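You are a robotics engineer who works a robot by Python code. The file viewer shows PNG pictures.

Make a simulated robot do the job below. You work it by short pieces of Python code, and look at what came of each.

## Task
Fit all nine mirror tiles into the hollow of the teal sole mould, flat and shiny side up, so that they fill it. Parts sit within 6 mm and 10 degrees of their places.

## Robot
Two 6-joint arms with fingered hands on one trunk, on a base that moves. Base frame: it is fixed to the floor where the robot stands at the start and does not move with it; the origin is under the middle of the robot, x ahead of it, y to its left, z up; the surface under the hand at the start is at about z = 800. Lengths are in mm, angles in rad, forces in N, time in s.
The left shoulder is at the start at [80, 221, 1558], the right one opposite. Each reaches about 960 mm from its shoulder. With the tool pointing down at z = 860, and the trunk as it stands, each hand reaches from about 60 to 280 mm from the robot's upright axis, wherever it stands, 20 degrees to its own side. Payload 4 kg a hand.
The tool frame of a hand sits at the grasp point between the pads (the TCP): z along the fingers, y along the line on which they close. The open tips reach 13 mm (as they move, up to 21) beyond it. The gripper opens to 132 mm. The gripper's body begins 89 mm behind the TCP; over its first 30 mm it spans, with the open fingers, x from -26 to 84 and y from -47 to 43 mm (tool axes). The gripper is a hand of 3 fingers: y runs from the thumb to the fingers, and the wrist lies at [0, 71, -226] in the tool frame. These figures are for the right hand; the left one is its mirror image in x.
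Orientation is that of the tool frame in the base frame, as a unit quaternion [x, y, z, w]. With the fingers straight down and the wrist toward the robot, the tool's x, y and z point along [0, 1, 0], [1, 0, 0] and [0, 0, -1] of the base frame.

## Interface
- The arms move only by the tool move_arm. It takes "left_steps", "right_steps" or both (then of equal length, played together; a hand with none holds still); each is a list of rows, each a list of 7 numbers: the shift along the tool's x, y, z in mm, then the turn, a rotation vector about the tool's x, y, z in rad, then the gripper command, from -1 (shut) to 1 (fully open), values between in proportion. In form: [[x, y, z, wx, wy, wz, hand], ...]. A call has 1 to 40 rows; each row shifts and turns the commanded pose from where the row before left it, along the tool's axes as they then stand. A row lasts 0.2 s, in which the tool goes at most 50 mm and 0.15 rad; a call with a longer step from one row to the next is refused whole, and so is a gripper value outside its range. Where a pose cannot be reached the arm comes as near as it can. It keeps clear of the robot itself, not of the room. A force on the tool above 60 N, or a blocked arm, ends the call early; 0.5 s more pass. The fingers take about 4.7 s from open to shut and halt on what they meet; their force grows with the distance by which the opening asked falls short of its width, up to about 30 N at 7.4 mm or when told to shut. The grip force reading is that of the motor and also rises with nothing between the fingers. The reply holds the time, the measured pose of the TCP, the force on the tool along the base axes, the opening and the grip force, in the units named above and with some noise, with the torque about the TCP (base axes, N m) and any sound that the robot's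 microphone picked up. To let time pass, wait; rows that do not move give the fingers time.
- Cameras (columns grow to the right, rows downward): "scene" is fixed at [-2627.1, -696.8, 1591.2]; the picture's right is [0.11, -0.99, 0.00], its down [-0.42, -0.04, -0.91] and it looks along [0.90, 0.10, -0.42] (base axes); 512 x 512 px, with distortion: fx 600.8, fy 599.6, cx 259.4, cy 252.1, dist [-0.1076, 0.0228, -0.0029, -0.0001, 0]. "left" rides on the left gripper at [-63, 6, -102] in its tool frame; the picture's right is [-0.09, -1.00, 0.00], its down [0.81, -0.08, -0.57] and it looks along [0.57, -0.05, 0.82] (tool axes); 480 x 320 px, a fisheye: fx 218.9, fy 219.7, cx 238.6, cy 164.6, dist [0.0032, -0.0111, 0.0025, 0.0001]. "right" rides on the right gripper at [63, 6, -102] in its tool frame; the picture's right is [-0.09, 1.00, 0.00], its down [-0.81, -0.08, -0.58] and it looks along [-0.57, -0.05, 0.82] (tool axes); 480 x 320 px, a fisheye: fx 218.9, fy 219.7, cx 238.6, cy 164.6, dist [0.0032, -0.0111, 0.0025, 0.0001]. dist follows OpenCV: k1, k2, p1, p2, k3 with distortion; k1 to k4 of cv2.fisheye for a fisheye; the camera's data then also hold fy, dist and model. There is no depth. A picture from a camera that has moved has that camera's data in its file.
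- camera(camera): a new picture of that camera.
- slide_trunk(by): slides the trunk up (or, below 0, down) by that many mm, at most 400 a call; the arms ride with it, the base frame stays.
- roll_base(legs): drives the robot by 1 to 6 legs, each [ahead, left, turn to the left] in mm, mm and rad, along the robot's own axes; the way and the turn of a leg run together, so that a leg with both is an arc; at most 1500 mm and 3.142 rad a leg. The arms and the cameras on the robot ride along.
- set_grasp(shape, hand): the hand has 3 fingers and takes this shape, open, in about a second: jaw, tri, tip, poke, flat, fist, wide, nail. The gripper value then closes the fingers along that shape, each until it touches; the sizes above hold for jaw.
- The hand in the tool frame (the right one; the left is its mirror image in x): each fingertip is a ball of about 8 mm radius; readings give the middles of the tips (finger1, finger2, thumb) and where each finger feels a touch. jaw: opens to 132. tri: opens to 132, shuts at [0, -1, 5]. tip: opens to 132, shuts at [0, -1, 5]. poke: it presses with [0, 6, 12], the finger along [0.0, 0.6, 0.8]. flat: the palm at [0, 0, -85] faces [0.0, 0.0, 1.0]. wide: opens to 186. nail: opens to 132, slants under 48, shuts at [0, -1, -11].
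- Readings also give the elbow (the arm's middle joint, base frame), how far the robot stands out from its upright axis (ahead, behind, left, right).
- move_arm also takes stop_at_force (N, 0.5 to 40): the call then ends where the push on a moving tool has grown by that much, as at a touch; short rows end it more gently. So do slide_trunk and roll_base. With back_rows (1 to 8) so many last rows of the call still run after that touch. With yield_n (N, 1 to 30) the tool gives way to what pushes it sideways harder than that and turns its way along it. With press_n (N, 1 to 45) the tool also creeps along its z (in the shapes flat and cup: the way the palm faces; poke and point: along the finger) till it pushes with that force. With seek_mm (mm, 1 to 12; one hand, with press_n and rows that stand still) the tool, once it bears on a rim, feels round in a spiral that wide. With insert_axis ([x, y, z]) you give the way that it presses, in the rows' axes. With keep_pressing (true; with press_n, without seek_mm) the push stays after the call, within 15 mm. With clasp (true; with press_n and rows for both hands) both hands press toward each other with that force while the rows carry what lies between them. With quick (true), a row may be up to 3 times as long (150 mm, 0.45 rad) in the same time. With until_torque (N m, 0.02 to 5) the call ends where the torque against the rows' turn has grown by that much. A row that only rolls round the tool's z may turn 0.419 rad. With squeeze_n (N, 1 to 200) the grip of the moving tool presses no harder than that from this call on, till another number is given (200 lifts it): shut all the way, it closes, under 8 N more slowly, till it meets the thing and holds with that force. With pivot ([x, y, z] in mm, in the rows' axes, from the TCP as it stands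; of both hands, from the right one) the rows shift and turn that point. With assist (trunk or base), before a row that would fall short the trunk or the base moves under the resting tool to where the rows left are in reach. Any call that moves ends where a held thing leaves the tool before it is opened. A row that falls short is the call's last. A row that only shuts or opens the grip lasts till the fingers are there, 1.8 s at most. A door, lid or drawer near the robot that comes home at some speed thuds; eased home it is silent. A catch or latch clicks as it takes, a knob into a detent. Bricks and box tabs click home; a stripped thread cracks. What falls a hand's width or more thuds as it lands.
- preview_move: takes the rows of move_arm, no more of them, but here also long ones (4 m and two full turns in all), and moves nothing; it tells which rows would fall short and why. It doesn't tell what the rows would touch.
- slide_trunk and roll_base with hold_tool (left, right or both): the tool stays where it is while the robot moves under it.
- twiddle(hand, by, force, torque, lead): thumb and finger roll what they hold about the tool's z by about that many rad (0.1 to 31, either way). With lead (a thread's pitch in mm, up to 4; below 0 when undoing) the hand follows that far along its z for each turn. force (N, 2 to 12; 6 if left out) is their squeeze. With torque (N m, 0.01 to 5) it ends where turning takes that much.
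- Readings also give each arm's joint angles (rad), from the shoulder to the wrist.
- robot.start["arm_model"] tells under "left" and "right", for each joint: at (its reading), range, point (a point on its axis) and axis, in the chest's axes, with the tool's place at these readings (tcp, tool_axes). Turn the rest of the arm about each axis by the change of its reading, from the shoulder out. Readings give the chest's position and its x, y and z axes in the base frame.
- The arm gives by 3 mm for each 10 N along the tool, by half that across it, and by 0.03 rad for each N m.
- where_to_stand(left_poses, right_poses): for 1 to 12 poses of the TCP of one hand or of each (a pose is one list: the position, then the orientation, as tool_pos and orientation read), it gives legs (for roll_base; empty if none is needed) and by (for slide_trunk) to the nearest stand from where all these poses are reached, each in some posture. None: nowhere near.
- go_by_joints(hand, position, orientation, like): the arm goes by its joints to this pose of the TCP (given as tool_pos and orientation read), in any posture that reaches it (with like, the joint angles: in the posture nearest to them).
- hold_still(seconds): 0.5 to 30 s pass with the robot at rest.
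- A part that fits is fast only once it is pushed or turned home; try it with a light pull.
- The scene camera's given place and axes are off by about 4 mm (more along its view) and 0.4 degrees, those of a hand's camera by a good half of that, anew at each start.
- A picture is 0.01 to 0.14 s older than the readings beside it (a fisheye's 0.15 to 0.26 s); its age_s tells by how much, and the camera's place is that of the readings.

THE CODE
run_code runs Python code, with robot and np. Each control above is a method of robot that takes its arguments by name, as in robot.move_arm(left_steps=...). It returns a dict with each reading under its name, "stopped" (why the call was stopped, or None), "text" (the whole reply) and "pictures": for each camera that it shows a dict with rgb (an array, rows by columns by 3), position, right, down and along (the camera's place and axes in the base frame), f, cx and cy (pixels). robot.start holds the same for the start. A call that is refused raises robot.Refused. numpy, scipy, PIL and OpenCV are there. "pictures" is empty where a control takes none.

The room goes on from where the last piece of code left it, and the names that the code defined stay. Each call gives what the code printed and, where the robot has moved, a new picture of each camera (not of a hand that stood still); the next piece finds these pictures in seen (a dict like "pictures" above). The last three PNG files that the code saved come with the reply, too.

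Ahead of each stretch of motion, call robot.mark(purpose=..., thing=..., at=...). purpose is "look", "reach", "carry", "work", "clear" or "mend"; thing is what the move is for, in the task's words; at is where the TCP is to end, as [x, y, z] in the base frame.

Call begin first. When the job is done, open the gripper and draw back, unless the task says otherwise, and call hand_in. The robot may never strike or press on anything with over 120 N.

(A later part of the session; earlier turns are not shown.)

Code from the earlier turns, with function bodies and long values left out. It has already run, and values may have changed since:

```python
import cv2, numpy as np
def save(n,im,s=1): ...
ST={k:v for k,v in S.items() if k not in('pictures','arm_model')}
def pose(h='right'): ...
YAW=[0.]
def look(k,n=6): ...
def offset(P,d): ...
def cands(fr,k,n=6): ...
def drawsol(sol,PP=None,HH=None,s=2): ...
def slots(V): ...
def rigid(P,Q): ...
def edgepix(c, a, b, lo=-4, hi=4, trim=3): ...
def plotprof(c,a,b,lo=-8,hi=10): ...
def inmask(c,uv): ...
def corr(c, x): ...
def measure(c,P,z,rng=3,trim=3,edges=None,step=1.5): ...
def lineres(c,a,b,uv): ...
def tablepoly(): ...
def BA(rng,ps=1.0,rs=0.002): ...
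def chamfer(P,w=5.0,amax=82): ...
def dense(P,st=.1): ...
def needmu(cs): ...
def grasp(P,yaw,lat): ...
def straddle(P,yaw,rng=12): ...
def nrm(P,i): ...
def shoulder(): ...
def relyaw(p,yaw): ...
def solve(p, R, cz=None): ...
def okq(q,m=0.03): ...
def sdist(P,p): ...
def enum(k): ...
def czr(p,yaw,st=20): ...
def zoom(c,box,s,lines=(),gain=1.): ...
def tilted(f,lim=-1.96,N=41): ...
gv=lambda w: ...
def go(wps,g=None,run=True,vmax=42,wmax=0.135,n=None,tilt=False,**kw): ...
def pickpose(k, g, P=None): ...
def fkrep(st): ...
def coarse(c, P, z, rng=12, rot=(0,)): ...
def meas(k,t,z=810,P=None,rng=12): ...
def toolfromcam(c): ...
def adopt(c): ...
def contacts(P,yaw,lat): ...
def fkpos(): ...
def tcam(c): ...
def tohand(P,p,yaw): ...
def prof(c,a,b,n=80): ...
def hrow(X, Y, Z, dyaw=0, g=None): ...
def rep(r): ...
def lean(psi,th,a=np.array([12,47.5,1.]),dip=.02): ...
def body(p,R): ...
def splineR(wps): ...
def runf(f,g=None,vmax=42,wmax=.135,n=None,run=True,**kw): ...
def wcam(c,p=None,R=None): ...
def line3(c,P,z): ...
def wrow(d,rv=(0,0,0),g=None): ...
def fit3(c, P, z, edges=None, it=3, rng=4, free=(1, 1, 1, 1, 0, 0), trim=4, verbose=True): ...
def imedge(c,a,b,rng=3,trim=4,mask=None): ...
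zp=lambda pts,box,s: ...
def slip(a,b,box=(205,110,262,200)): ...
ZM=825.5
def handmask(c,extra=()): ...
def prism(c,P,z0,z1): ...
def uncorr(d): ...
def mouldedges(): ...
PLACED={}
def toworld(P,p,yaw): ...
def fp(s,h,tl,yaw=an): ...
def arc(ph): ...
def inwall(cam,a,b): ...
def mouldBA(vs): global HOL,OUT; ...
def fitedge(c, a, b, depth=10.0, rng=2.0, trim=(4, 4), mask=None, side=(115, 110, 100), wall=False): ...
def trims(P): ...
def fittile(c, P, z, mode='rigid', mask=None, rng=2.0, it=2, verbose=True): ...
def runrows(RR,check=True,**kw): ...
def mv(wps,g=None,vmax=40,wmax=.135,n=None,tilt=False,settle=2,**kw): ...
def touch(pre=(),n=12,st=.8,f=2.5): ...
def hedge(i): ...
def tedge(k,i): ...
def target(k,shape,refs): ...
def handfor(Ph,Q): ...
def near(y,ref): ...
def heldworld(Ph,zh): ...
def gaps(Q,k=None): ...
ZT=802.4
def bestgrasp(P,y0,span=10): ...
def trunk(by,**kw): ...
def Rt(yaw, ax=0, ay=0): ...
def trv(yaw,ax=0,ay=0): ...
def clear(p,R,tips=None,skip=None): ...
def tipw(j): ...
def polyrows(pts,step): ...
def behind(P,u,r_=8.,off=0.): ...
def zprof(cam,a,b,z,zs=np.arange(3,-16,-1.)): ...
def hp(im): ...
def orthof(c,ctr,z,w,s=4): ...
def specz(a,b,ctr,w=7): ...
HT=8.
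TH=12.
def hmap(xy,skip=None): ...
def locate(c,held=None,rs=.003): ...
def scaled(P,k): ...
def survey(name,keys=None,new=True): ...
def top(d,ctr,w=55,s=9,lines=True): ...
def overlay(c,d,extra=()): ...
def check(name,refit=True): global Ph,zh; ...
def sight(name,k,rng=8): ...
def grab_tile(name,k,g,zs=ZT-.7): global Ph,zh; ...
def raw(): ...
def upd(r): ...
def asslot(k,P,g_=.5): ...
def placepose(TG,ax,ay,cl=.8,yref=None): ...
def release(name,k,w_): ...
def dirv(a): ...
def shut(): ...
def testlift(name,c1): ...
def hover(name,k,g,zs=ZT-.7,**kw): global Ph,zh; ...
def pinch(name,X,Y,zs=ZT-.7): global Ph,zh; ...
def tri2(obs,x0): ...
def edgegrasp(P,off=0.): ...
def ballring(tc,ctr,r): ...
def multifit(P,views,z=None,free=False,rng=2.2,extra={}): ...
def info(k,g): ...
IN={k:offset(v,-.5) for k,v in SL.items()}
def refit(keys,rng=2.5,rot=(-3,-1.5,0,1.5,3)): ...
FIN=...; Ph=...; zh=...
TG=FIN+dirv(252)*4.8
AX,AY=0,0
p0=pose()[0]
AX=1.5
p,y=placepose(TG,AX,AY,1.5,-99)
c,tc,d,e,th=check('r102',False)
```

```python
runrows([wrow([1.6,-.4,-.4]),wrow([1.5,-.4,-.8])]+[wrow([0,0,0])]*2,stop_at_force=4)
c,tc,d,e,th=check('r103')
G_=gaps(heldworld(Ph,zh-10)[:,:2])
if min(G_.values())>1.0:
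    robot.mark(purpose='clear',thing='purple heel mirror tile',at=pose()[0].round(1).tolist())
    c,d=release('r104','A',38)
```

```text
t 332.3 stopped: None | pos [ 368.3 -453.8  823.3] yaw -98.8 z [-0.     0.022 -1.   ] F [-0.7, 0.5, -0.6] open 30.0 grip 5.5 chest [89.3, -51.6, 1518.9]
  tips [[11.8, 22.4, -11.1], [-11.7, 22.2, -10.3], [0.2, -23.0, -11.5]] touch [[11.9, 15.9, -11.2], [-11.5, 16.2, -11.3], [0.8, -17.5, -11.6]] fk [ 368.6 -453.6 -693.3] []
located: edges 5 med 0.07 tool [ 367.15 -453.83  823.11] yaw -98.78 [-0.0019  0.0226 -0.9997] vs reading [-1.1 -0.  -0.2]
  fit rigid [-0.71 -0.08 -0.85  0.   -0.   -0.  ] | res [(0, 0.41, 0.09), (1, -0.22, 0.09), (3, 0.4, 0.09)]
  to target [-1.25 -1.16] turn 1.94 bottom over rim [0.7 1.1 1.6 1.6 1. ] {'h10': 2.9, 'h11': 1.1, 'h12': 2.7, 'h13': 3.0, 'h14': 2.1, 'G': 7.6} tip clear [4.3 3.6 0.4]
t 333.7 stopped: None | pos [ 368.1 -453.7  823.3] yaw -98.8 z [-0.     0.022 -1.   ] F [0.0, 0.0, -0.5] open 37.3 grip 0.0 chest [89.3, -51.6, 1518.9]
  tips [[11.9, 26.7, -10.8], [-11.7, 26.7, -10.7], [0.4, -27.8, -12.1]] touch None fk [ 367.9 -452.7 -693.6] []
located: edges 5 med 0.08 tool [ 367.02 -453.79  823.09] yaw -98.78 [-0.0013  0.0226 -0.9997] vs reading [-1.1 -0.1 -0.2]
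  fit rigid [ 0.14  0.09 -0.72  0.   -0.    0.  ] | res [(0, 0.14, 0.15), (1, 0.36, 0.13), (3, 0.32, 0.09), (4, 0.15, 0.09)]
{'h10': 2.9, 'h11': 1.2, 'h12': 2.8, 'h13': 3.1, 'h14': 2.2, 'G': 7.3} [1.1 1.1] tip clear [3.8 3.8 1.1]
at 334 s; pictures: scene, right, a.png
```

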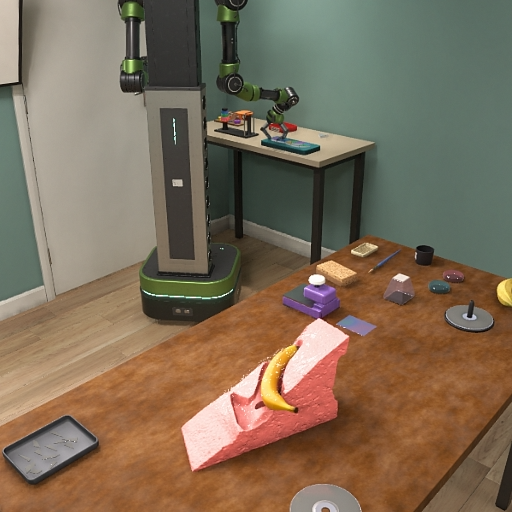

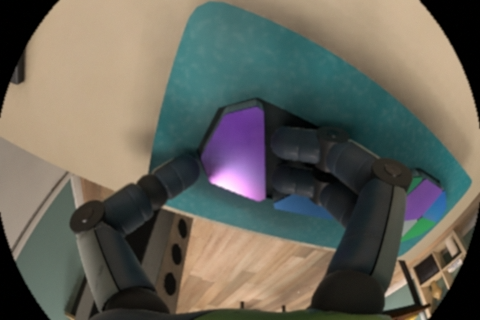

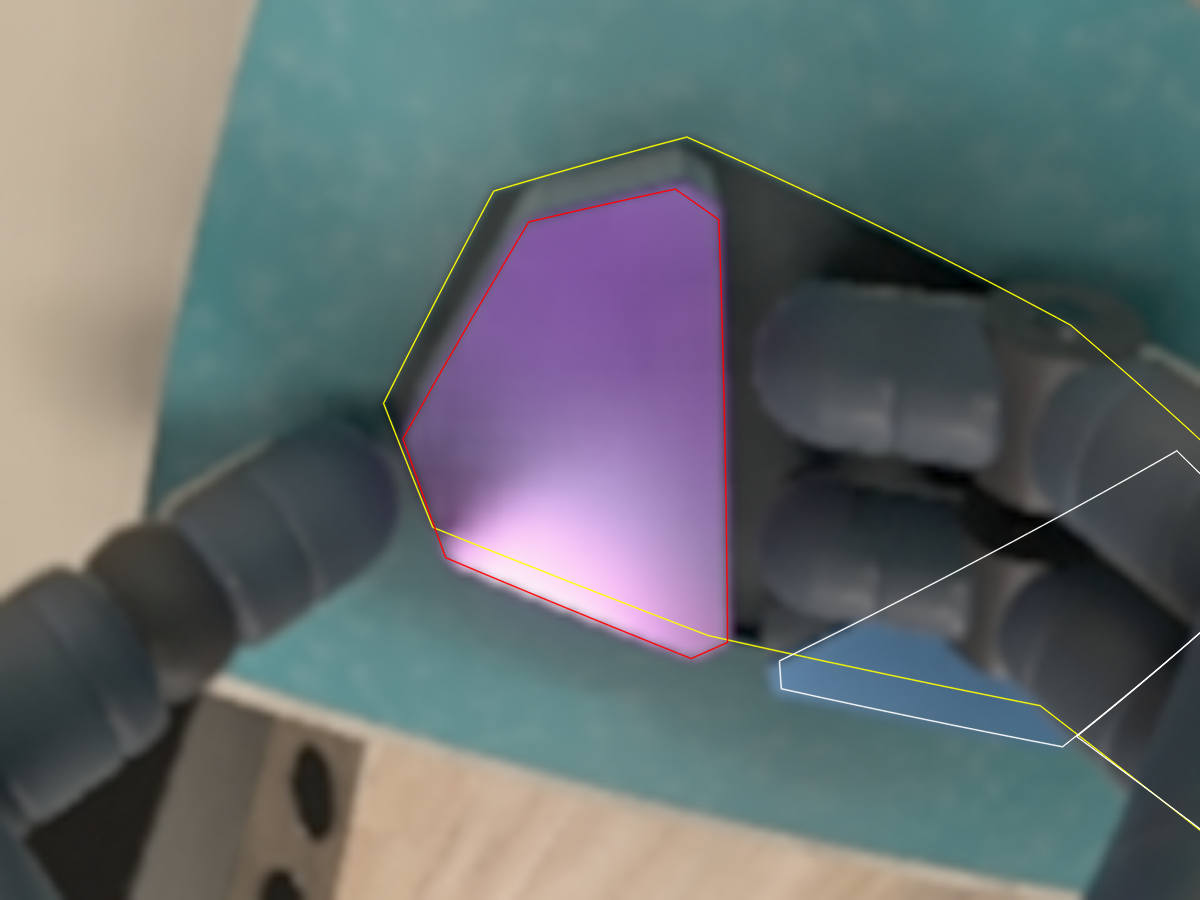

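```python
u=dirv(85); s=next(s for s in np.arange(0,30,.1) if max(sdist(FIN,tipw(j)[:2]+u*s) for j in (0,1))<6.6); print('travel',s)
p=pose()[0]; robot.mark(purpose='work',thing='purple heel mirror tile',at=(p+np.r_[u*s,.5]).round(1).tolist())
runrows([wrow(np.r_[u*1.8,.3],[0,0,.008])]*2+polyrows([np.r_[u*(s-3.6+1.2),0]],[.75])+[wrow([0,0,0])]*2,stop_at_force=2.6)
PLACED['A']=FIN.copy(); c=look('r105'); d=locate(c); m=handmask(c); refit('A',0); overlay(c,d)
```

```text
travel 8.5
t 336.6 stopped: None | pos [ 369.3 -444.5  824.3] yaw -98.0 z [ 0.008  0.024 -1.   ] F [-0.3, -1.6, -0.3] open 38.2 grip 0.2 chest [89.2, -51.7, 1518.9]
  tips [[12.5, 27.7, -11.2], [-11.7, 26.7, -10.7], [0.4, -27.8, -12.1]] touch [[12.2, 20.6, -9.0], [-10.8, 21.7, -9.3], None] fk [ 369.4 -444.  -692.5] []
located: edges 5 med 0.09 tool [ 368.12 -445.23  824.27] yaw -97.98 [ 0.0048  0.0239 -0.9997] vs reading [-1.2 -0.7 -0. ]
  fit rigid [ 0.21  0.28 -0.17  0.   -0.    0.  ] | res [(0, 0.32, 0.14), (1, -0.02, 0.12), (2, -0.11, 0.09), (3, 0.36, 0.09)]
A {'h10': 5.6, 'h11': 0.4, 'h12': -0.1, 'h13': -0.4, 'h14': 0.7} off slot [0.2 1. ] 0.1 deg
at 337 s; pictures: scene, right, a.png
```

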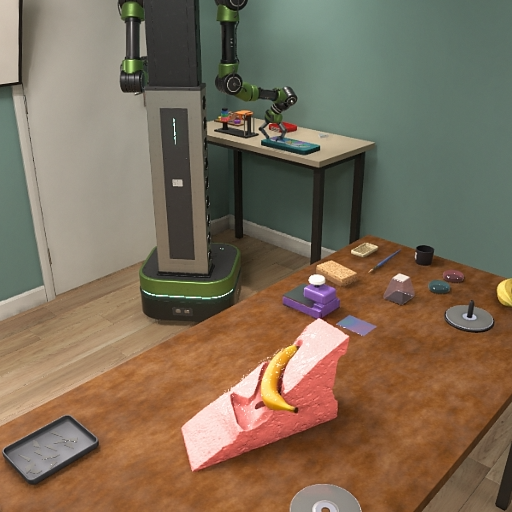

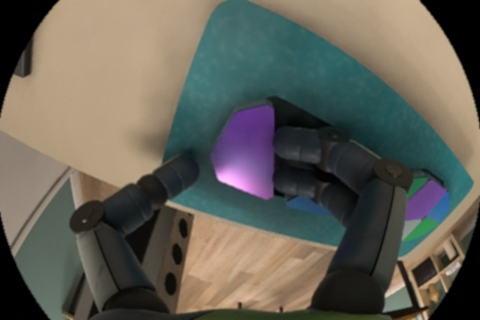

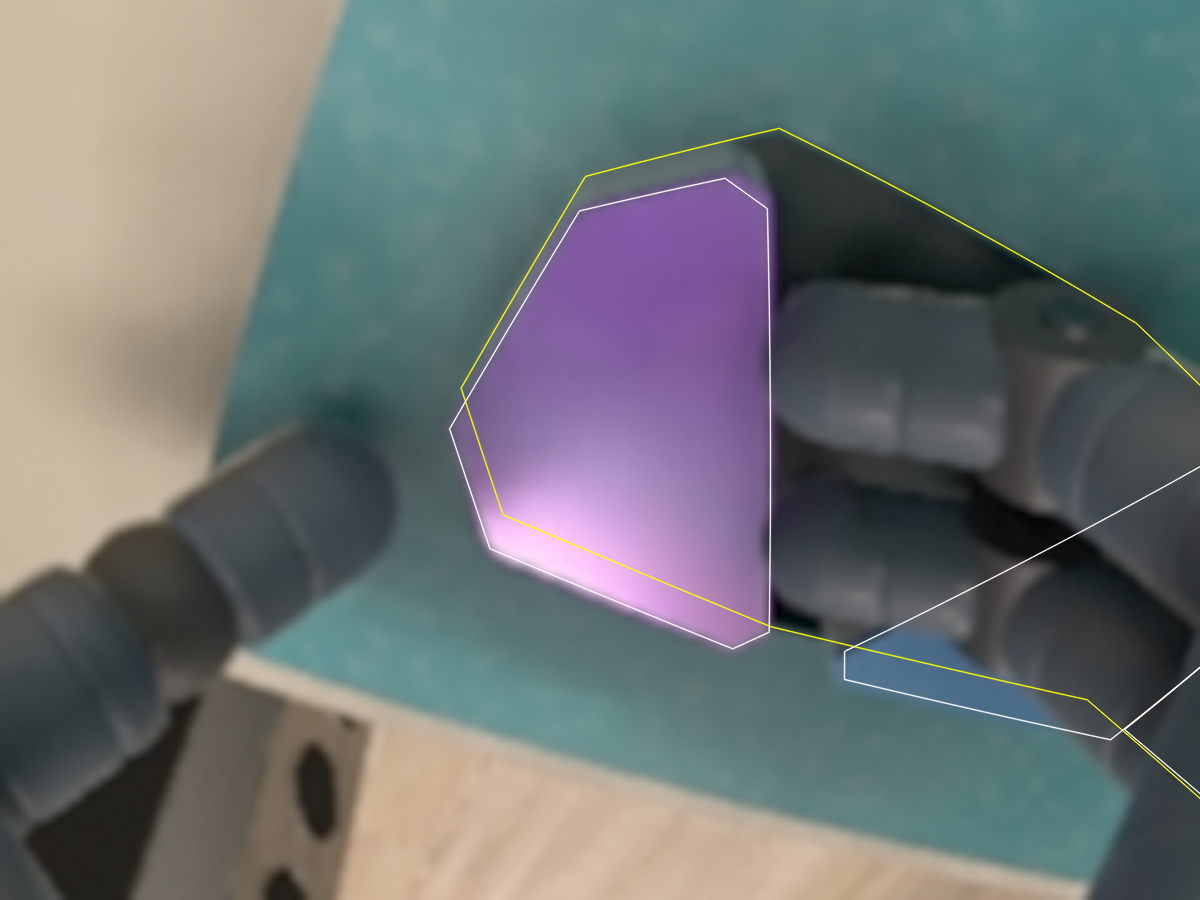

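```python
gF=straddle(IN['F'],21,16); t,y=pickpose('F',gF); y=near(y,-200); print(t,y)
raw(); p=pose()[0]; y0=YAW[0]
robot.mark(purpose='reach',thing='silver triangular mirror tile',at=[round(t[0],1),round(t[1],1),799.])
mv([(p+[0,-2.5,7],y0),(p+[3,-6,24],y0),((420,-515,880),y0-22),((t[0]-2,t[1]+2,850),y)],g=gv(50),tilt=True)
c,w,P=sight('r106','F',10)
```

```text
[ 548.919821   -694.86210347] -201.85546138112863
tilt max 0.02 ends 0.0 0.0
t 341.2 stopped: None | pos [ 547.5 -694.6  849.6] yaw 158.2 z [-0.005  0.004 -1.   ] F [0.8, 0.0, 0.0] open 50.0 grip 0.0 chest [91.3, -52.5, 1518.4]
  tips [[12.1, 33.0, -9.2], [-12.4, 33.2, -8.9], [0.1, -33.9, -10.9]] touch None fk [ 546.5 -692.2 -666.3] []
  fit rigid [-0.01  0.09 -0.17  0.   -0.   -0.  ] | res [(0, 0.53, 0.2), (1, -0.14, 0.1), (2, 0.16, 0.09), (3, 0.05, 0.11)]
  fit free <59> 59.4 <72> 14.8 <169> 45.5 <60> 63.0  area 1664 | res [(0, 0.0, 0.22), (1, -0.01, 0.1), (2, 0.01, 0.09), (3, 0.0, 0.11)]
  slot     <58> 62.4 <71> 14.4 <170> 47.3 <61> 65.1  area 1776
at 341 s; pictures: scene, right, a.png
```

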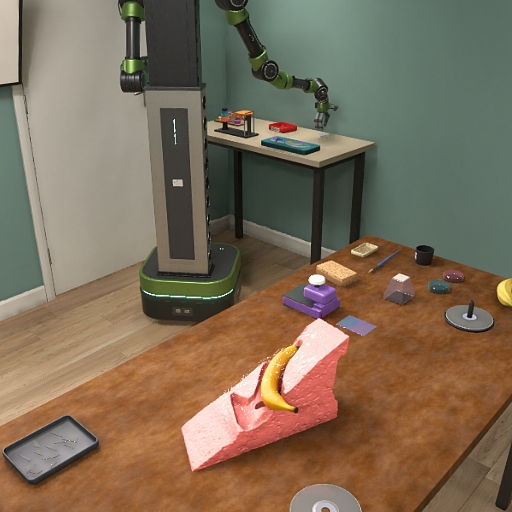

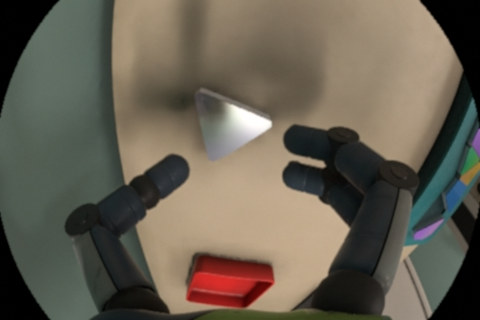

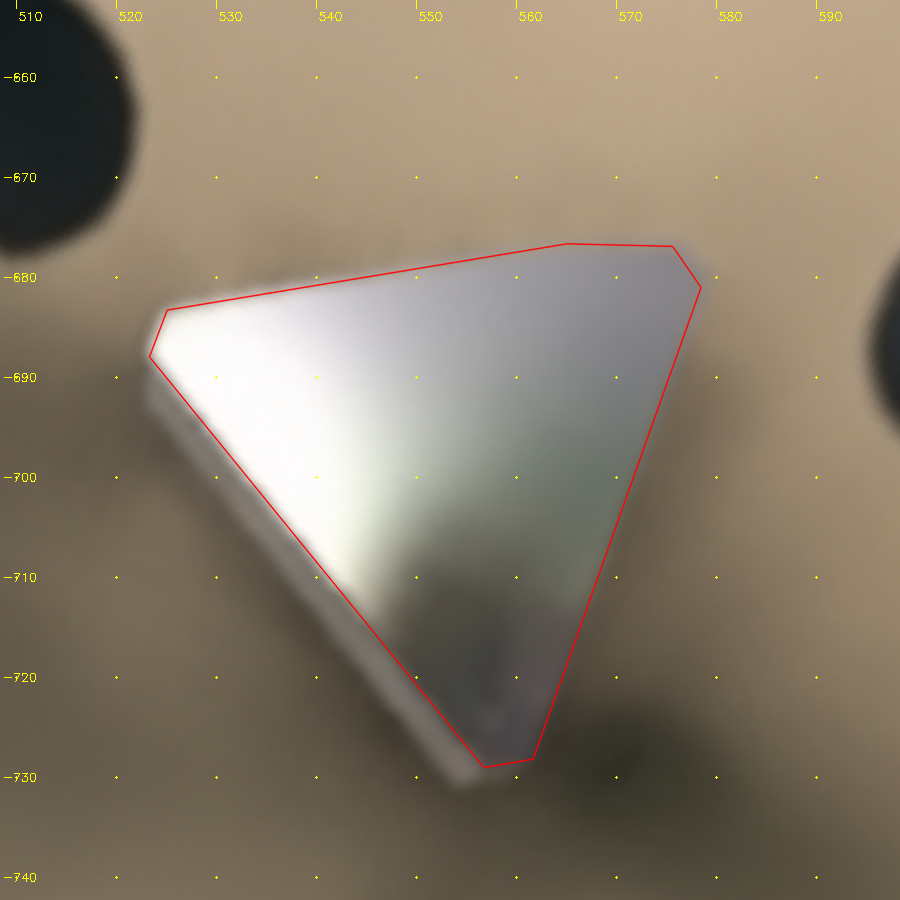

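```python
g=bestgrasp(P,-200,6); print(czr(np.r_[g['tcp'],797],g['yaw'],3))
robot.mark(purpose='reach',thing='silver triangular mirror tile',at=[*g['tcp'].round(1).tolist(),799.])
X,Y=hover('r107','F',g,vmax=12)
```

```text
[(-206, 0.16), (-204, 0.11), (-202, 0.05), (-200, 0.01), (-198, 0.05), (-196, 0.1), (-194, 0.16)]
{'yaw': np.float64(-200.0), 'tcp': array([ 551.12, -695.52]), 'w': np.float64(42.18), 'mu': np.float64(0.01), 'lat': np.float64(-0.9)}
(1145, 1526)
t 342.6 stopped: None | pos [ 550.1 -694.1  815.5] yaw 159.9 z [ 0.005 -0.004 -1.   ] F [0.4, 0.5, -0.1] open 50.0 grip 0.1 chest [91.3, -52.5, 1518.4]
  tips [[12.1, 33.0, -9.2], [-12.4, 33.2, -8.9], [0.1, -33.9, -10.9]] touch None fk [ 551.1 -692.  -700.4] []
  fit rigid [ 0.11  0.59 -0.02 -0.   -0.   -0.  ] | res [(0, -0.1, 0.14), (1, 0.08, 0.09), (2, -0.13, 0.12), (3, -0.13, 0.11)]
  fit z [-0.04 -0.19 -0.01 -0.27 -0.   -0.  ] | res [(0, -0.03, 0.14), (1, 0.11, 0.09), (2, -0.1, 0.12), (3, 0.0, 0.11)]
  left to go -0.8 1.6
at 343 s; pictures: scene, right, a.png
```

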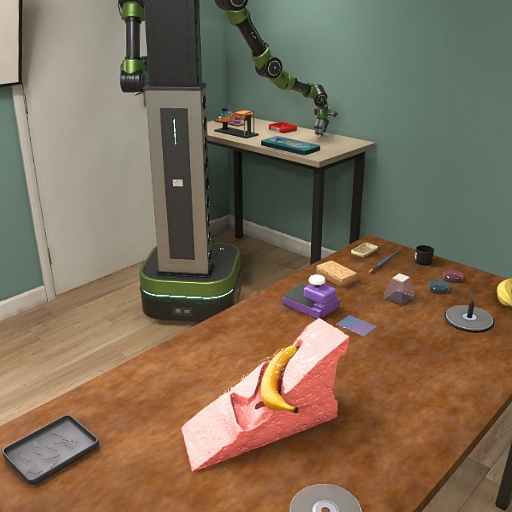

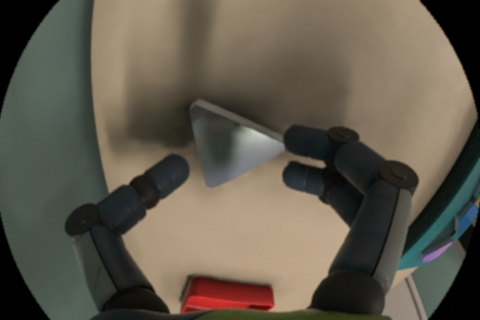

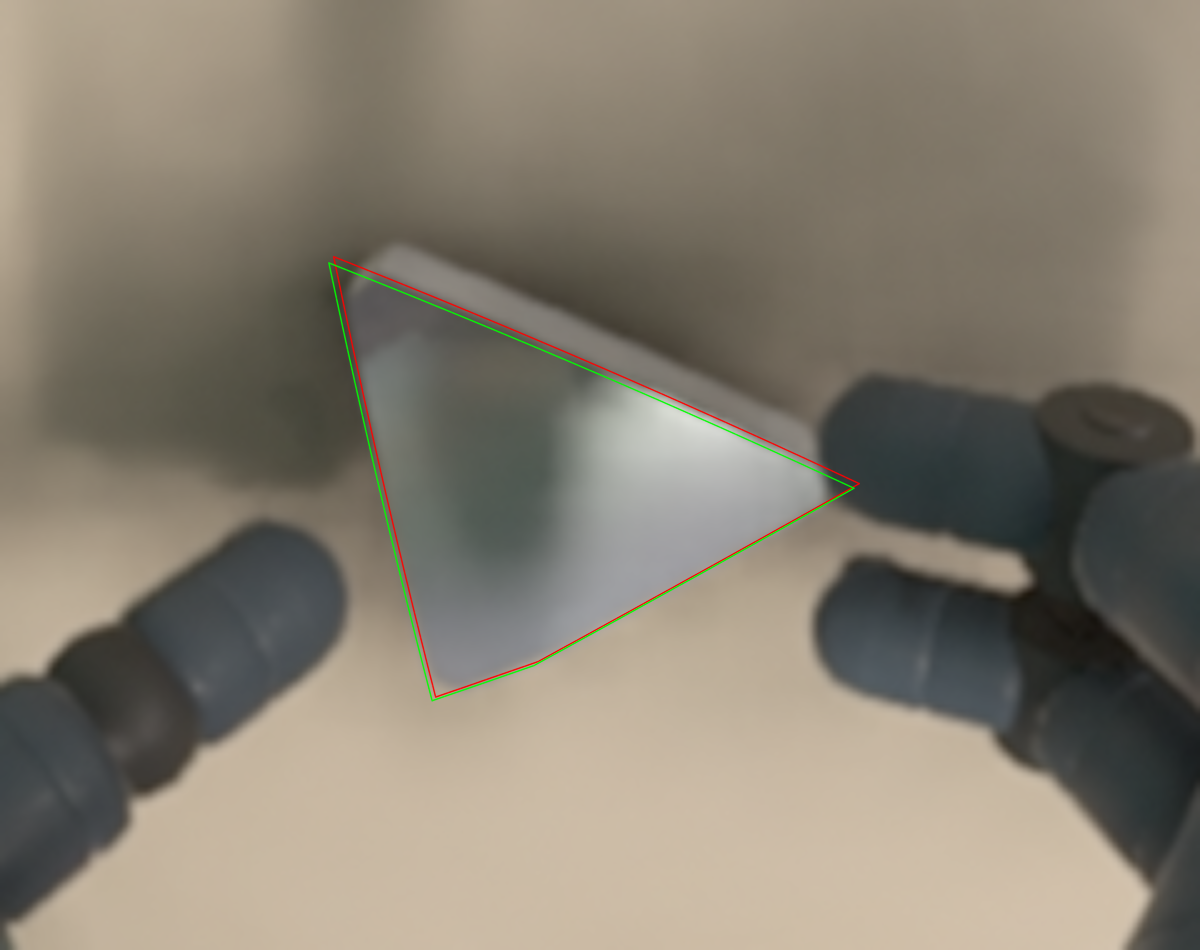

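```python
X,Y=0.,1.2; h=pose()[0][2]-(ZT-.7-2.6)-3
touch([hrow(X*.7,Y*.7,-h*.15),hrow(X*.3,Y*.3,-h*.45),hrow(0,0,-h*.4)],n=14)
if pose()[0][2]<803:
    shut(); c=look('r107b'); tc=tcam(c); m=handmask(c)
    Ph,zh=fittile(tc,Ph-[X,Y],15.6,'rigid',m,2.5,3); fittile(tc,Ph,zh,'free',m,1.5); print([round(sdist(Ph,(t[1],t[0])),1) for t in ST['right_fingertips']])
    save('a.png',zoom(c,(120,50,360,240),5,[(line3(tc,Ph,zh),(255,0,0))],1.5))
```

```text
t 344.6 stopped: stopped in row 7 (right hand): the force on the tool changed by as much as was asked; the commanded pose now lies on the row's line, as far along as the tool got | pos [ 550.3 -693.7  799.5] yaw 159.9 z [ 0.005 -0.004 -1.   ] F [0.3, 0.5, 2.8] open 49.7 grip 0.1 chest [91.2, -52.4, 1518.4]
  tips [[11.8, 33.0, -10.4], [-12.4, 33.2, -8.9], [-0.5, -33.7, -9.3]] touch [None, None, [-1.0, -33.8, -0.2]] fk [ 550.1 -692.7 -715.2] []
t 347.1 stopped: None | pos [ 551.6 -695.8  797.5] yaw 159.9 z [ 0.006 -0.005 -1.   ] F [1.6, -0.1, 3.1] open 38.9 grip 5.2 chest [91.1, -52.0, 1518.5]
  tips [[11.9, 25.7, -11.1], [-12.1, 27.4, -11.3], [0.4, -26.5, -12.7]] touch [[5.8, 23.3, -10.6], [-5.7, 23.7, -11.3], [-0.2, -23.5, -7.6]] fk [ 550.7 -693.7 -717.9] []
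  fit rigid [ 1.16  0.29  0.32 -0.    0.    0.  ] | res [(0, -0.12, 0.11), (1, -0.12, 0.08), (2, -0.02, 0.1), (3, -0.07, 0.09)]
  fit free <59> 59.6 <70> 16.3 <172> 44.0 <60> 63.1  area 1659 | res [(0, -0.0, 0.11), (1, -0.01, 0.08), (2, 0.01, 0.1), (3, -0.0, 0.09)]
[5.6, 8.3, 5.9]
at 347 s; pictures: scene, right, a.png
```

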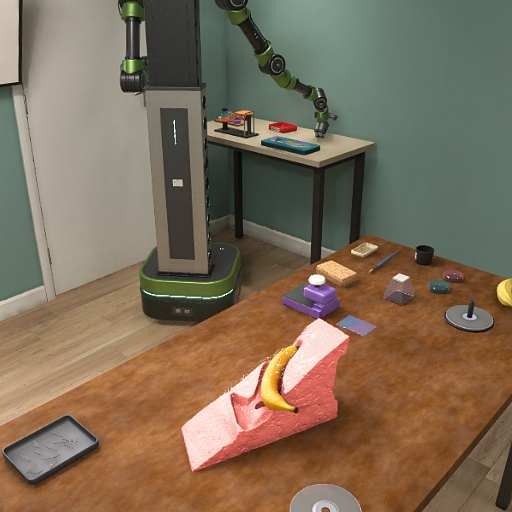

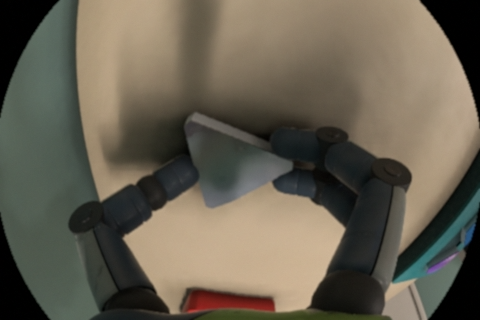

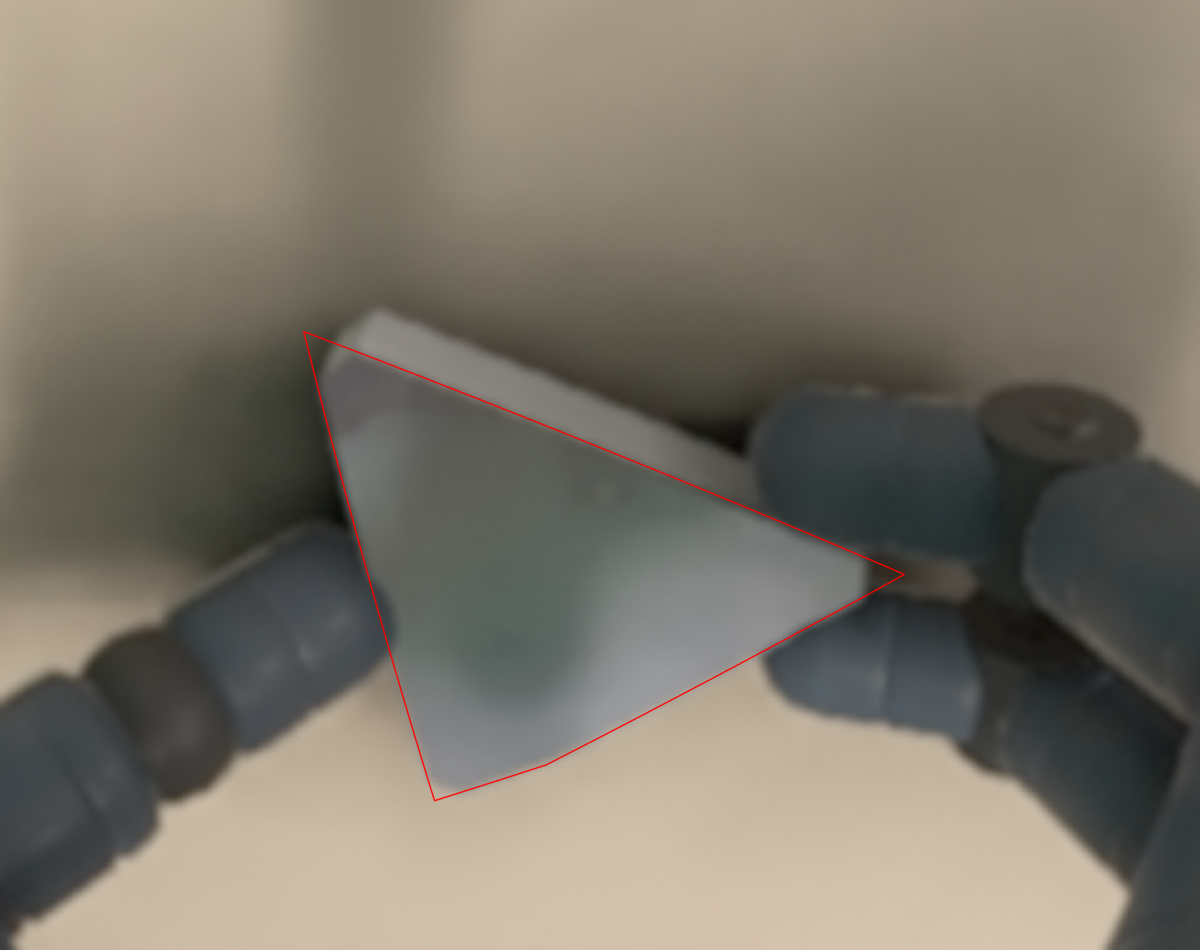

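```python
robot.mark(purpose='carry',thing='silver triangular mirror tile',at=[365.,-485.,831.])
c2=testlift('r108',c)
Ph,zh=fittile(tcam(c2),Ph,zh,'rigid',handmask(c2),1.5)
def tgF(b=0.): return target('F',Ph,[(0,tedge('G',3),1.5+b),(3,tedge('A',4),1.5+b),(2,hedge(10),1.5-2*b)])
TG=tgF(.3); print(gaps(TG))
for ax,ay in [(0,0),(0,-4),(2,-4)]:
    p,y=placepose(TG,ax,ay,.6,21); print([[cz for cz in range(1400,1590,10) if okq(solve(p+[0,0,dz],Rt(y,ax,ay),cz))][:1] for dz in (0,15,40)])
```

```text
t 348.2 stopped: None | pos [ 550.3 -694.3  805.6] yaw 159.8 z [ 0.004 -0.002 -1.   ] F [0.6, -0.2, -0.2] open 38.3 grip 5.3 chest [91.4, -52.7, 1518.4]
  tips [[12.0, 26.1, -10.4], [-12.1, 27.4, -11.3], [0.4, -26.5, -12.7]] touch [[5.1, 23.6, -11.2], [-5.7, 24.2, -10.5], [-0.2, -19.6, -12.7]] fk [ 550.6 -692.7 -707.7] []
  fit rigid [ 0.3   0.19 -0.02 -0.    0.    0.  ] | res [(0, -0.14, 0.12), (1, -0.11, 0.08), (2, -0.04, 0.1), (3, -0.07, 0.08)]
  fit rigid [ 0.3   0.19 -0.02 -0.    0.    0.  ] | res [(0, -0.13, 0.12), (1, -0.11, 0.08), (2, -0.04, 0.1), (3, -0.06, 0.08)]
target shift [-0.77  0.51 -0.04] res [0.22 0.77 0.71 0.28 0.66 0.32]
{'h0': 5.0, 'h9': 1.7, 'h10': 1.2, 'h14': 5.3, 'G': 2.1, 'A': 2.1}
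place [ 365.6 -485.9  831.6] yaw 21.7 tip clear [0.6 9.5 1.6] corner heights [9.7 9.7 9.7 9.7]
[[1450], [1470], [1490]]
place [ 365.4 -485.6  830.8] yaw 21.7 tip clear [0.6 7.8 0.8] corner heights [11.2  7.   7.4  9. ]
[[1470], [1480], [1510]]
place [ 365.3 -485.6  831.7] yaw 21.7 tip clear [0.6 7.8 2.6] corner heights [12.8  8.6  8.5  8.7]
[[1480], [1490], [1520]]
at 348 s; pictures: scene, right, a.png
```

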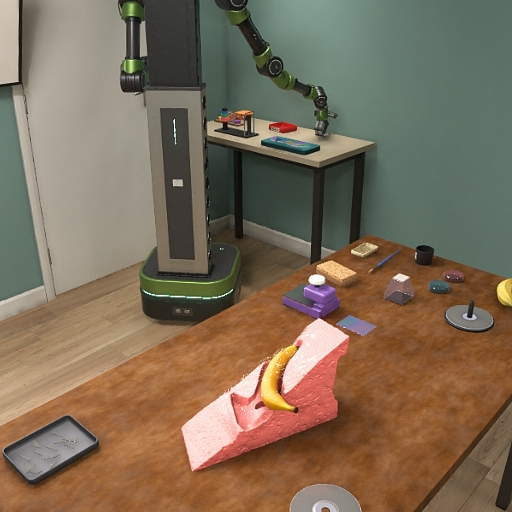

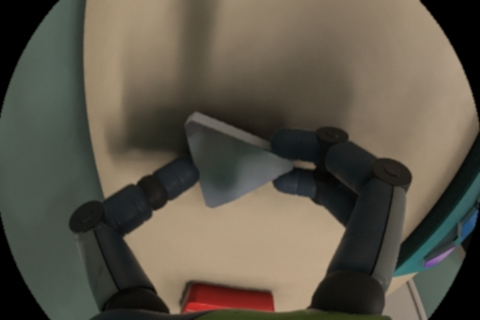

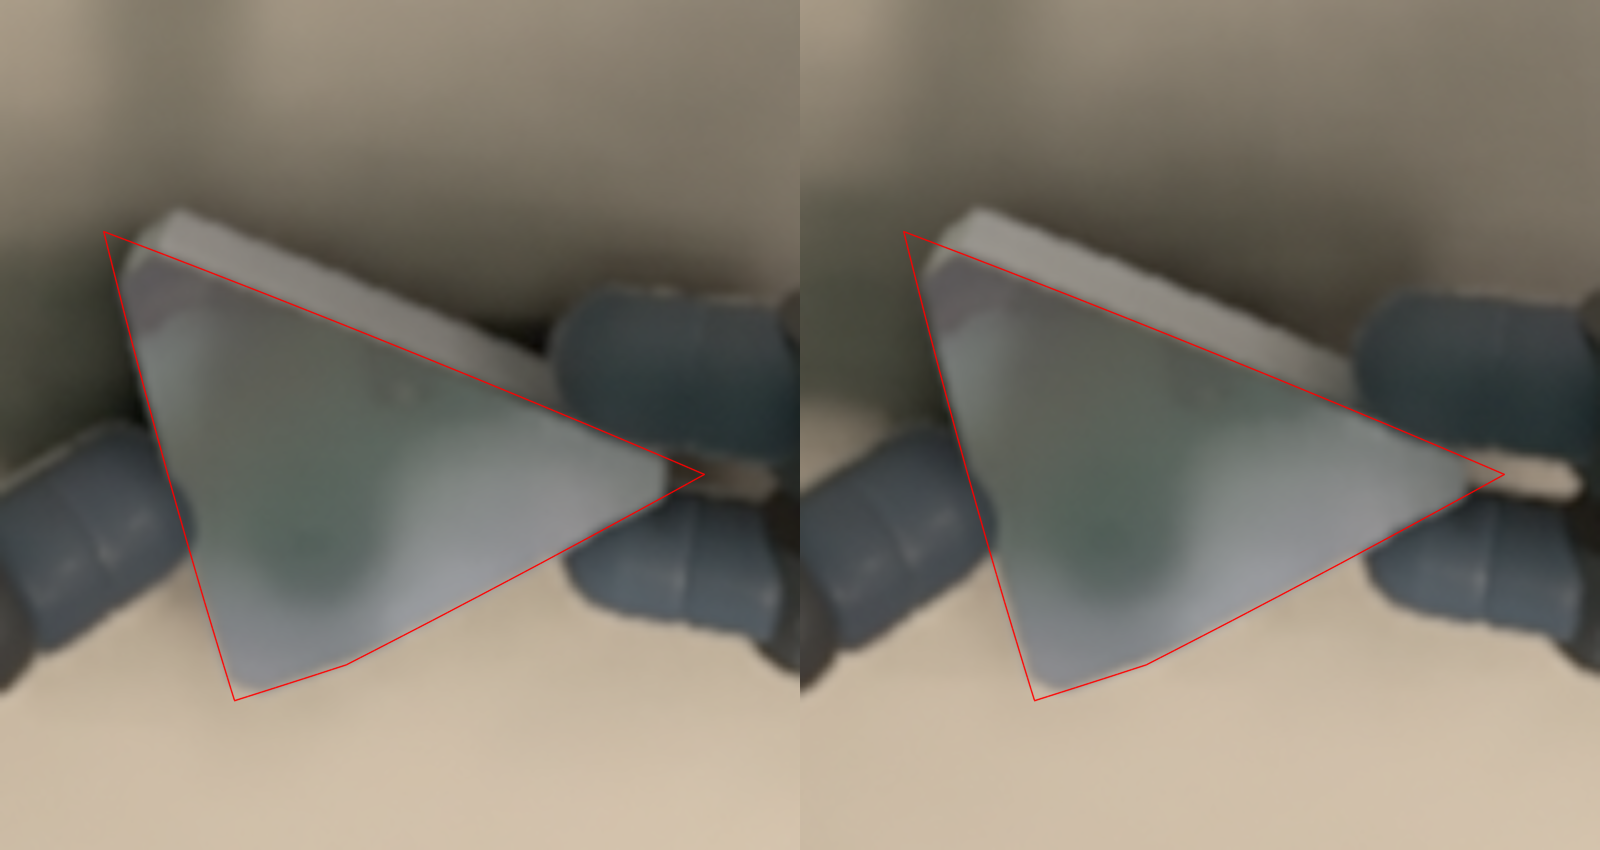

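```python
AX,AY=-1,0; p,y=placepose(TG,AX,AY,.6,21); p0=pose()[0]
robot.mark(purpose='carry',thing='silver triangular mirror tile',at=p.round(1).tolist())
mv([(p0+[-6,6,38],YAW[0]+3),((470,-605,885),-110),((p[0]+10,p[1]-12,p[2]+40),y-12,trv(y,AX,AY)),((p[0],p[1],p[2]+14),y,trv(y,AX,AY))],tilt=True,wmax=.142)
c,tc,d,e,th=check('r109')
```

```text
place [ 365.7 -485.9  831.1] yaw 21.7 tip clear [0.6 9.5 0.7] corner heights [8.9 8.9 9.1 9.8]
tilt max 0.36 ends 0.0 0.0
t 354.8 stopped: None | pos [ 365.2 -486.7  847.6] yaw 21.6 z [ 0.017  0.003 -1.   ] F [0.8, 0.1, 0.3] open 36.9 grip 5.4 chest [91.1, -51.2, 1517.5]
  tips [[12.3, 26.1, -11.3], [-12.1, 27.4, -11.3], [-0.6, -27.2, -11.2]] touch [[5.3, 23.6, -10.3], [-6.3, 23.6, -10.9], [0.0, -19.4, -11.6]] fk [ 364.6 -486.1 -668.5] []
located: edges 4 med 0.07 tool [ 365.74 -488.01  850.  ] yaw 21.14 [ 0.0172  0.0017 -0.9999] vs reading [ 0.5 -1.3  2.4]
  fit rigid [-0.03  0.27 -0.13 -0.    0.    0.  ] | res [(0, -0.27, 0.09), (1, -0.39, 0.13), (2, -0.09, 0.09), (3, -0.12, 0.08)]
  to target [0.06 1.84] turn 0.82 bottom over rim [27.6 27.9 28.1 28.6] {'h0': 5.9, 'h9': 0.5, 'h10': -0.2, 'G': 1.5, 'A': 3.6} tip clear [20.3 28.4 18. ]
at 355 s; pictures: scene, right, a.png
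```

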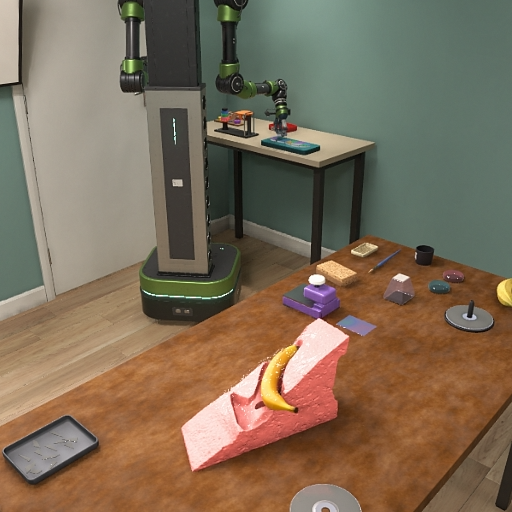

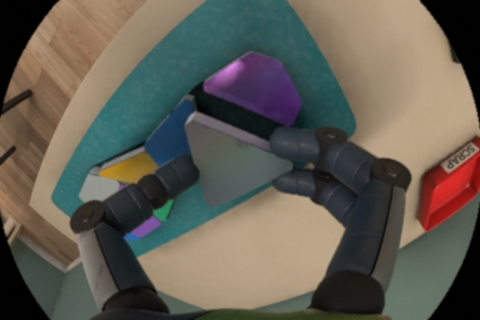

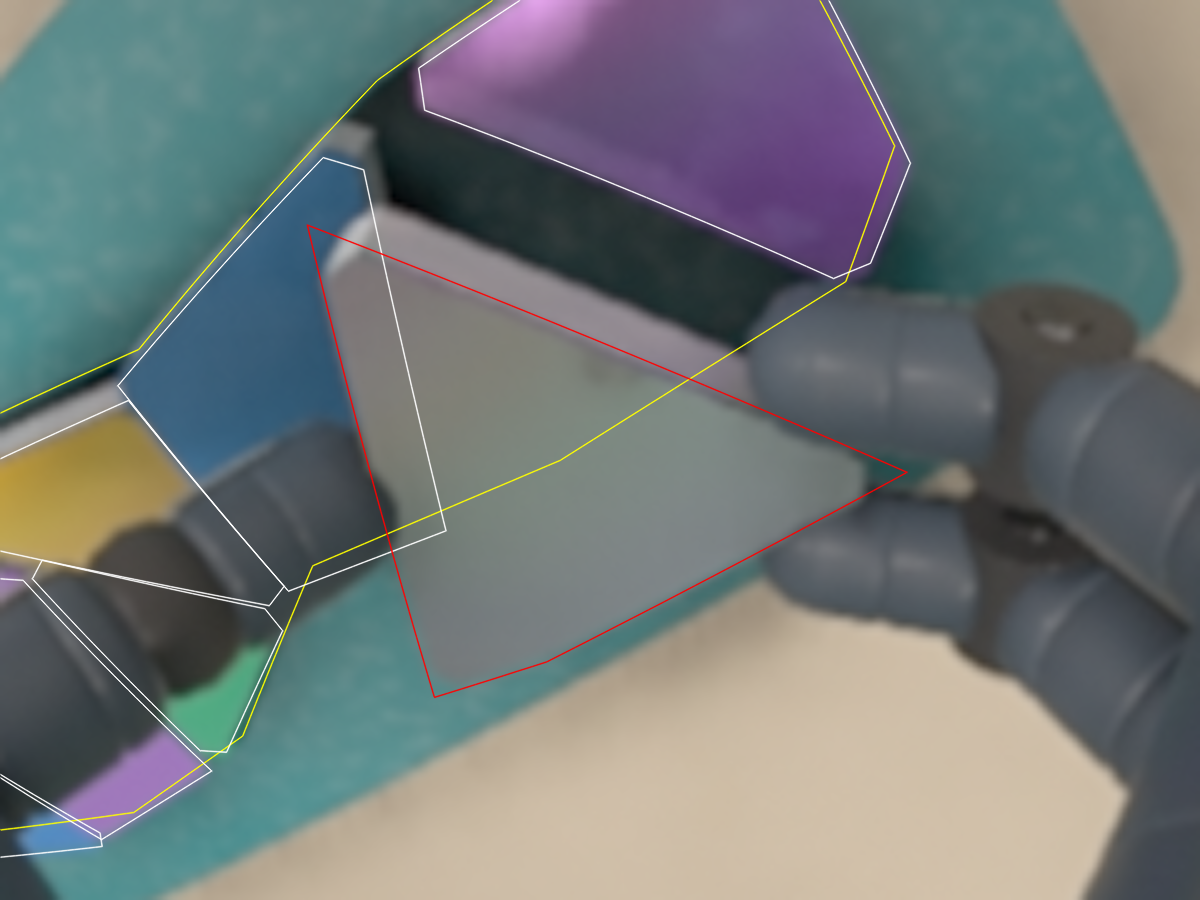

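```python
m=handmask(c,[prism(tc,offset(Ph,1),zh,zh-TH)])
PLACED['A'],_=fittile(d,PLACED['A'],ZM+HT,'free',m,1.5); print(gaps(PLACED['A'],'A'))
TG=tgF(.3); print(gaps(TG)); p,y=placepose(TG,AX,AY,1.8,21)
mv([((p[0],p[1]-.3,p[2]+6),y,trv(y,AX,AY)),((p[0],p[1]-.3,p[2]),y,trv(y,AX,AY))],vmax=3.5,stop_at_force=3.5)
c,tc,d,e,th=check('r110')
```

```text
fit free <79> 18.4 <135> 27.3 <138> 17.4 <130> 36.2 <58> 62.6  area 1460 | res [(0, 0.0, 0.1), (1, 0.0, 0.12), (2, -0.0, 0.1), (3, 0.0, 0.14), (4, 0.0, 0.09)]
{'h10': 5.1, 'h11': 0.4, 'h12': -0.2, 'h13': -0.1, 'h14': 0.3}
target shift [-0.8   0.42 -0.14] res [0.27 0.62 0.48 0.39 0.69 0.18]
{'h0': 5.0, 'h9': 1.7, 'h10': 1.1, 'h14': 5.3, 'G': 2.1, 'A': 2.2}
place [ 365.8 -486.2  833.8] yaw 21.7 tip clear [ 4.1 12.2  1.8] corner heights [11.5 11.5 11.8 12.5]
t 356.8 stopped: None | pos [ 363.8 -485.8  830.6] yaw 22.6 z [ 0.013  0.013 -1.   ] F [0.4, 0.3, 0.5] open 36.9 grip 5.0 chest [91.1, -51.0, 1517.6]
  tips [[12.3, 26.1, -11.3], [-12.1, 27.4, -11.3], [-0.6, -27.2, -11.2]] touch [[5.7, 22.9, -10.1], [-6.2, 23.8, -10.9], [-0.3, -21.0, -8.2]] fk [ 364.5 -483.4 -686.1] []
located: edges 5 med 0.07 tool [ 365.3  -485.56  831.49] yaw 22.60 [ 0.0118  0.0105 -0.9999] vs reading [1.5 0.2 0.9]
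  fit rigid [-0.03 -0.03 -0.04 -0.    0.    0.  ] | res [(0, -0.24, 0.1), (1, -0.27, 0.09), (2, 0.01, 0.09), (3, -0.13, 0.08)]
  to target [ 0.5  -0.53] turn -0.77 bottom over rim [ 9.4  9.1  9.4 10.1] {'h0': 4.3, 'h9': 2.3, 'h10': 2.1, 'h14': 4.6, 'G': 1.5, 'A': 1.5} tip clear [ 1.8  9.7 -0.4]
at 357 s; pictures: scene, right, a.png
```

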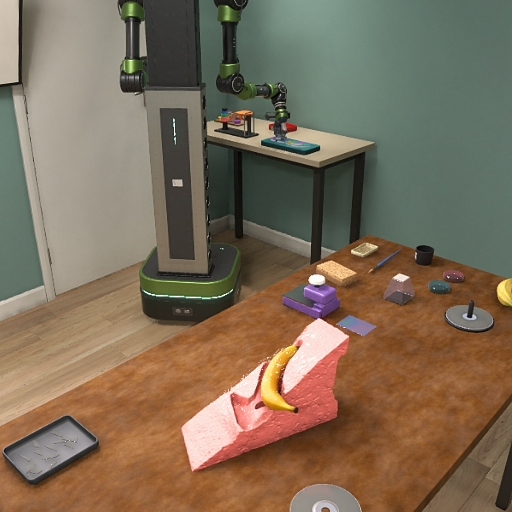

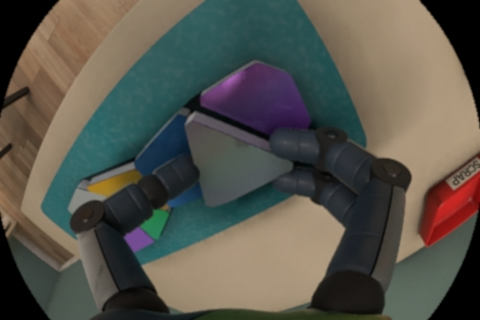

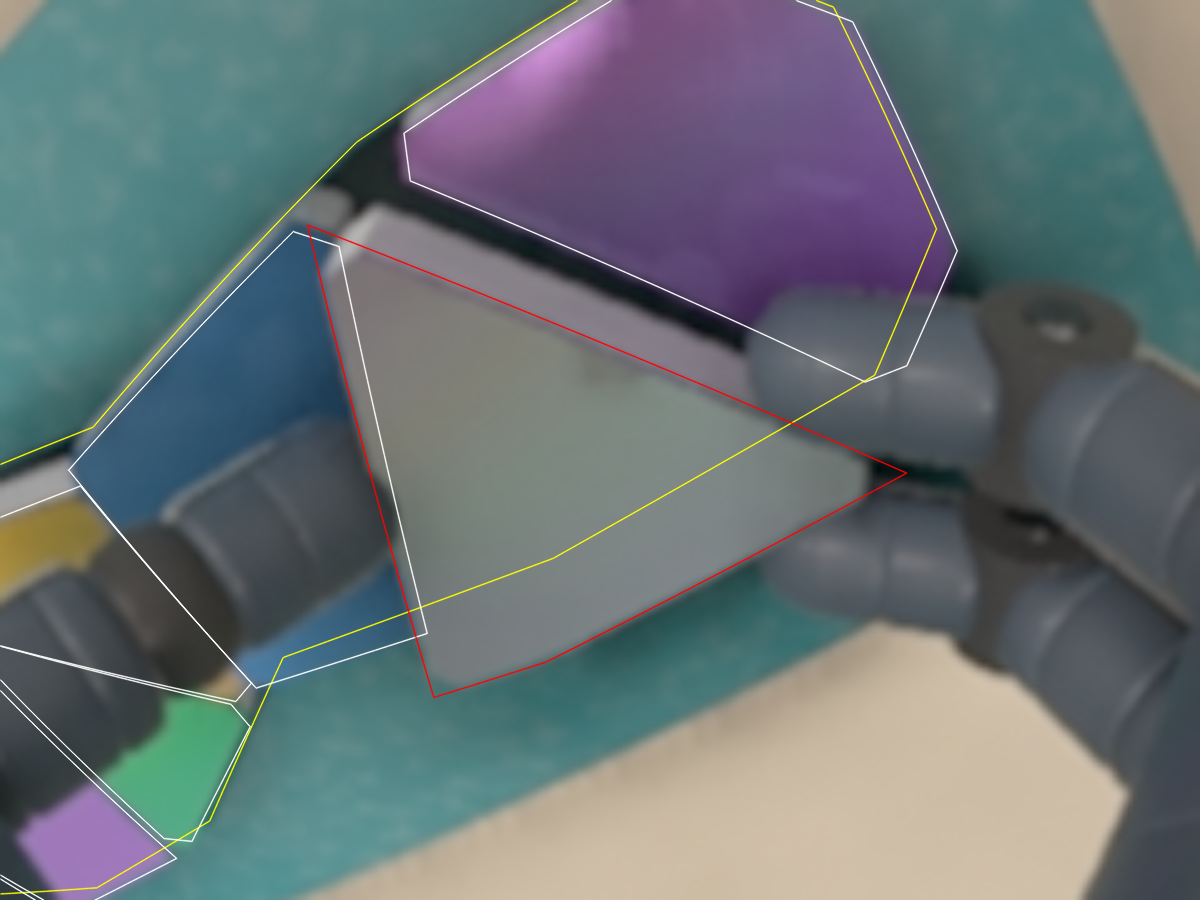

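```python
robot.mark(purpose='clear',thing='silver triangular mirror tile',at=pose()[0].round(1).tolist())
c,d=release('r111','F',46)
```

```text
t 358.3 stopped: None | pos [ 363.9 -485.8  830.4] yaw 22.6 z [ 0.013  0.013 -1.   ] F [0.4, 0.0, 1.8] open 46.3 grip 0.0 chest [91.2, -51.1, 1517.5]
  tips [[12.1, 30.9, -11.0], [-12.4, 31.9, -11.2], [0.9, -30.9, -12.1]] touch [None, None, [-2.2, -31.7, -1.6]] fk [ 364.5 -483.4 -686.1] []
located: edges 4 med 0.07 tool [ 364.77 -485.35  832.01] yaw 22.56 [ 0.0147  0.0116 -0.9998] vs reading [0.9 0.4 1.6]
  fit rigid [-0.22 -0.25  0.09  0.   -0.   -0.  ] | res [(0, 0.2, 0.1), (1, 0.03, 0.09), (2, 0.05, 0.09), (3, 0.19, 0.11)]
{'h0': 6.0, 'h9': 0.4, 'h10': 0.2, 'h11': 5.0, 'G': 2.4, 'A': 0.8} [1.3 0.3] tip clear [ 2.2 10.3  0.9]
at 358 s; pictures: scene, right, a.png
```

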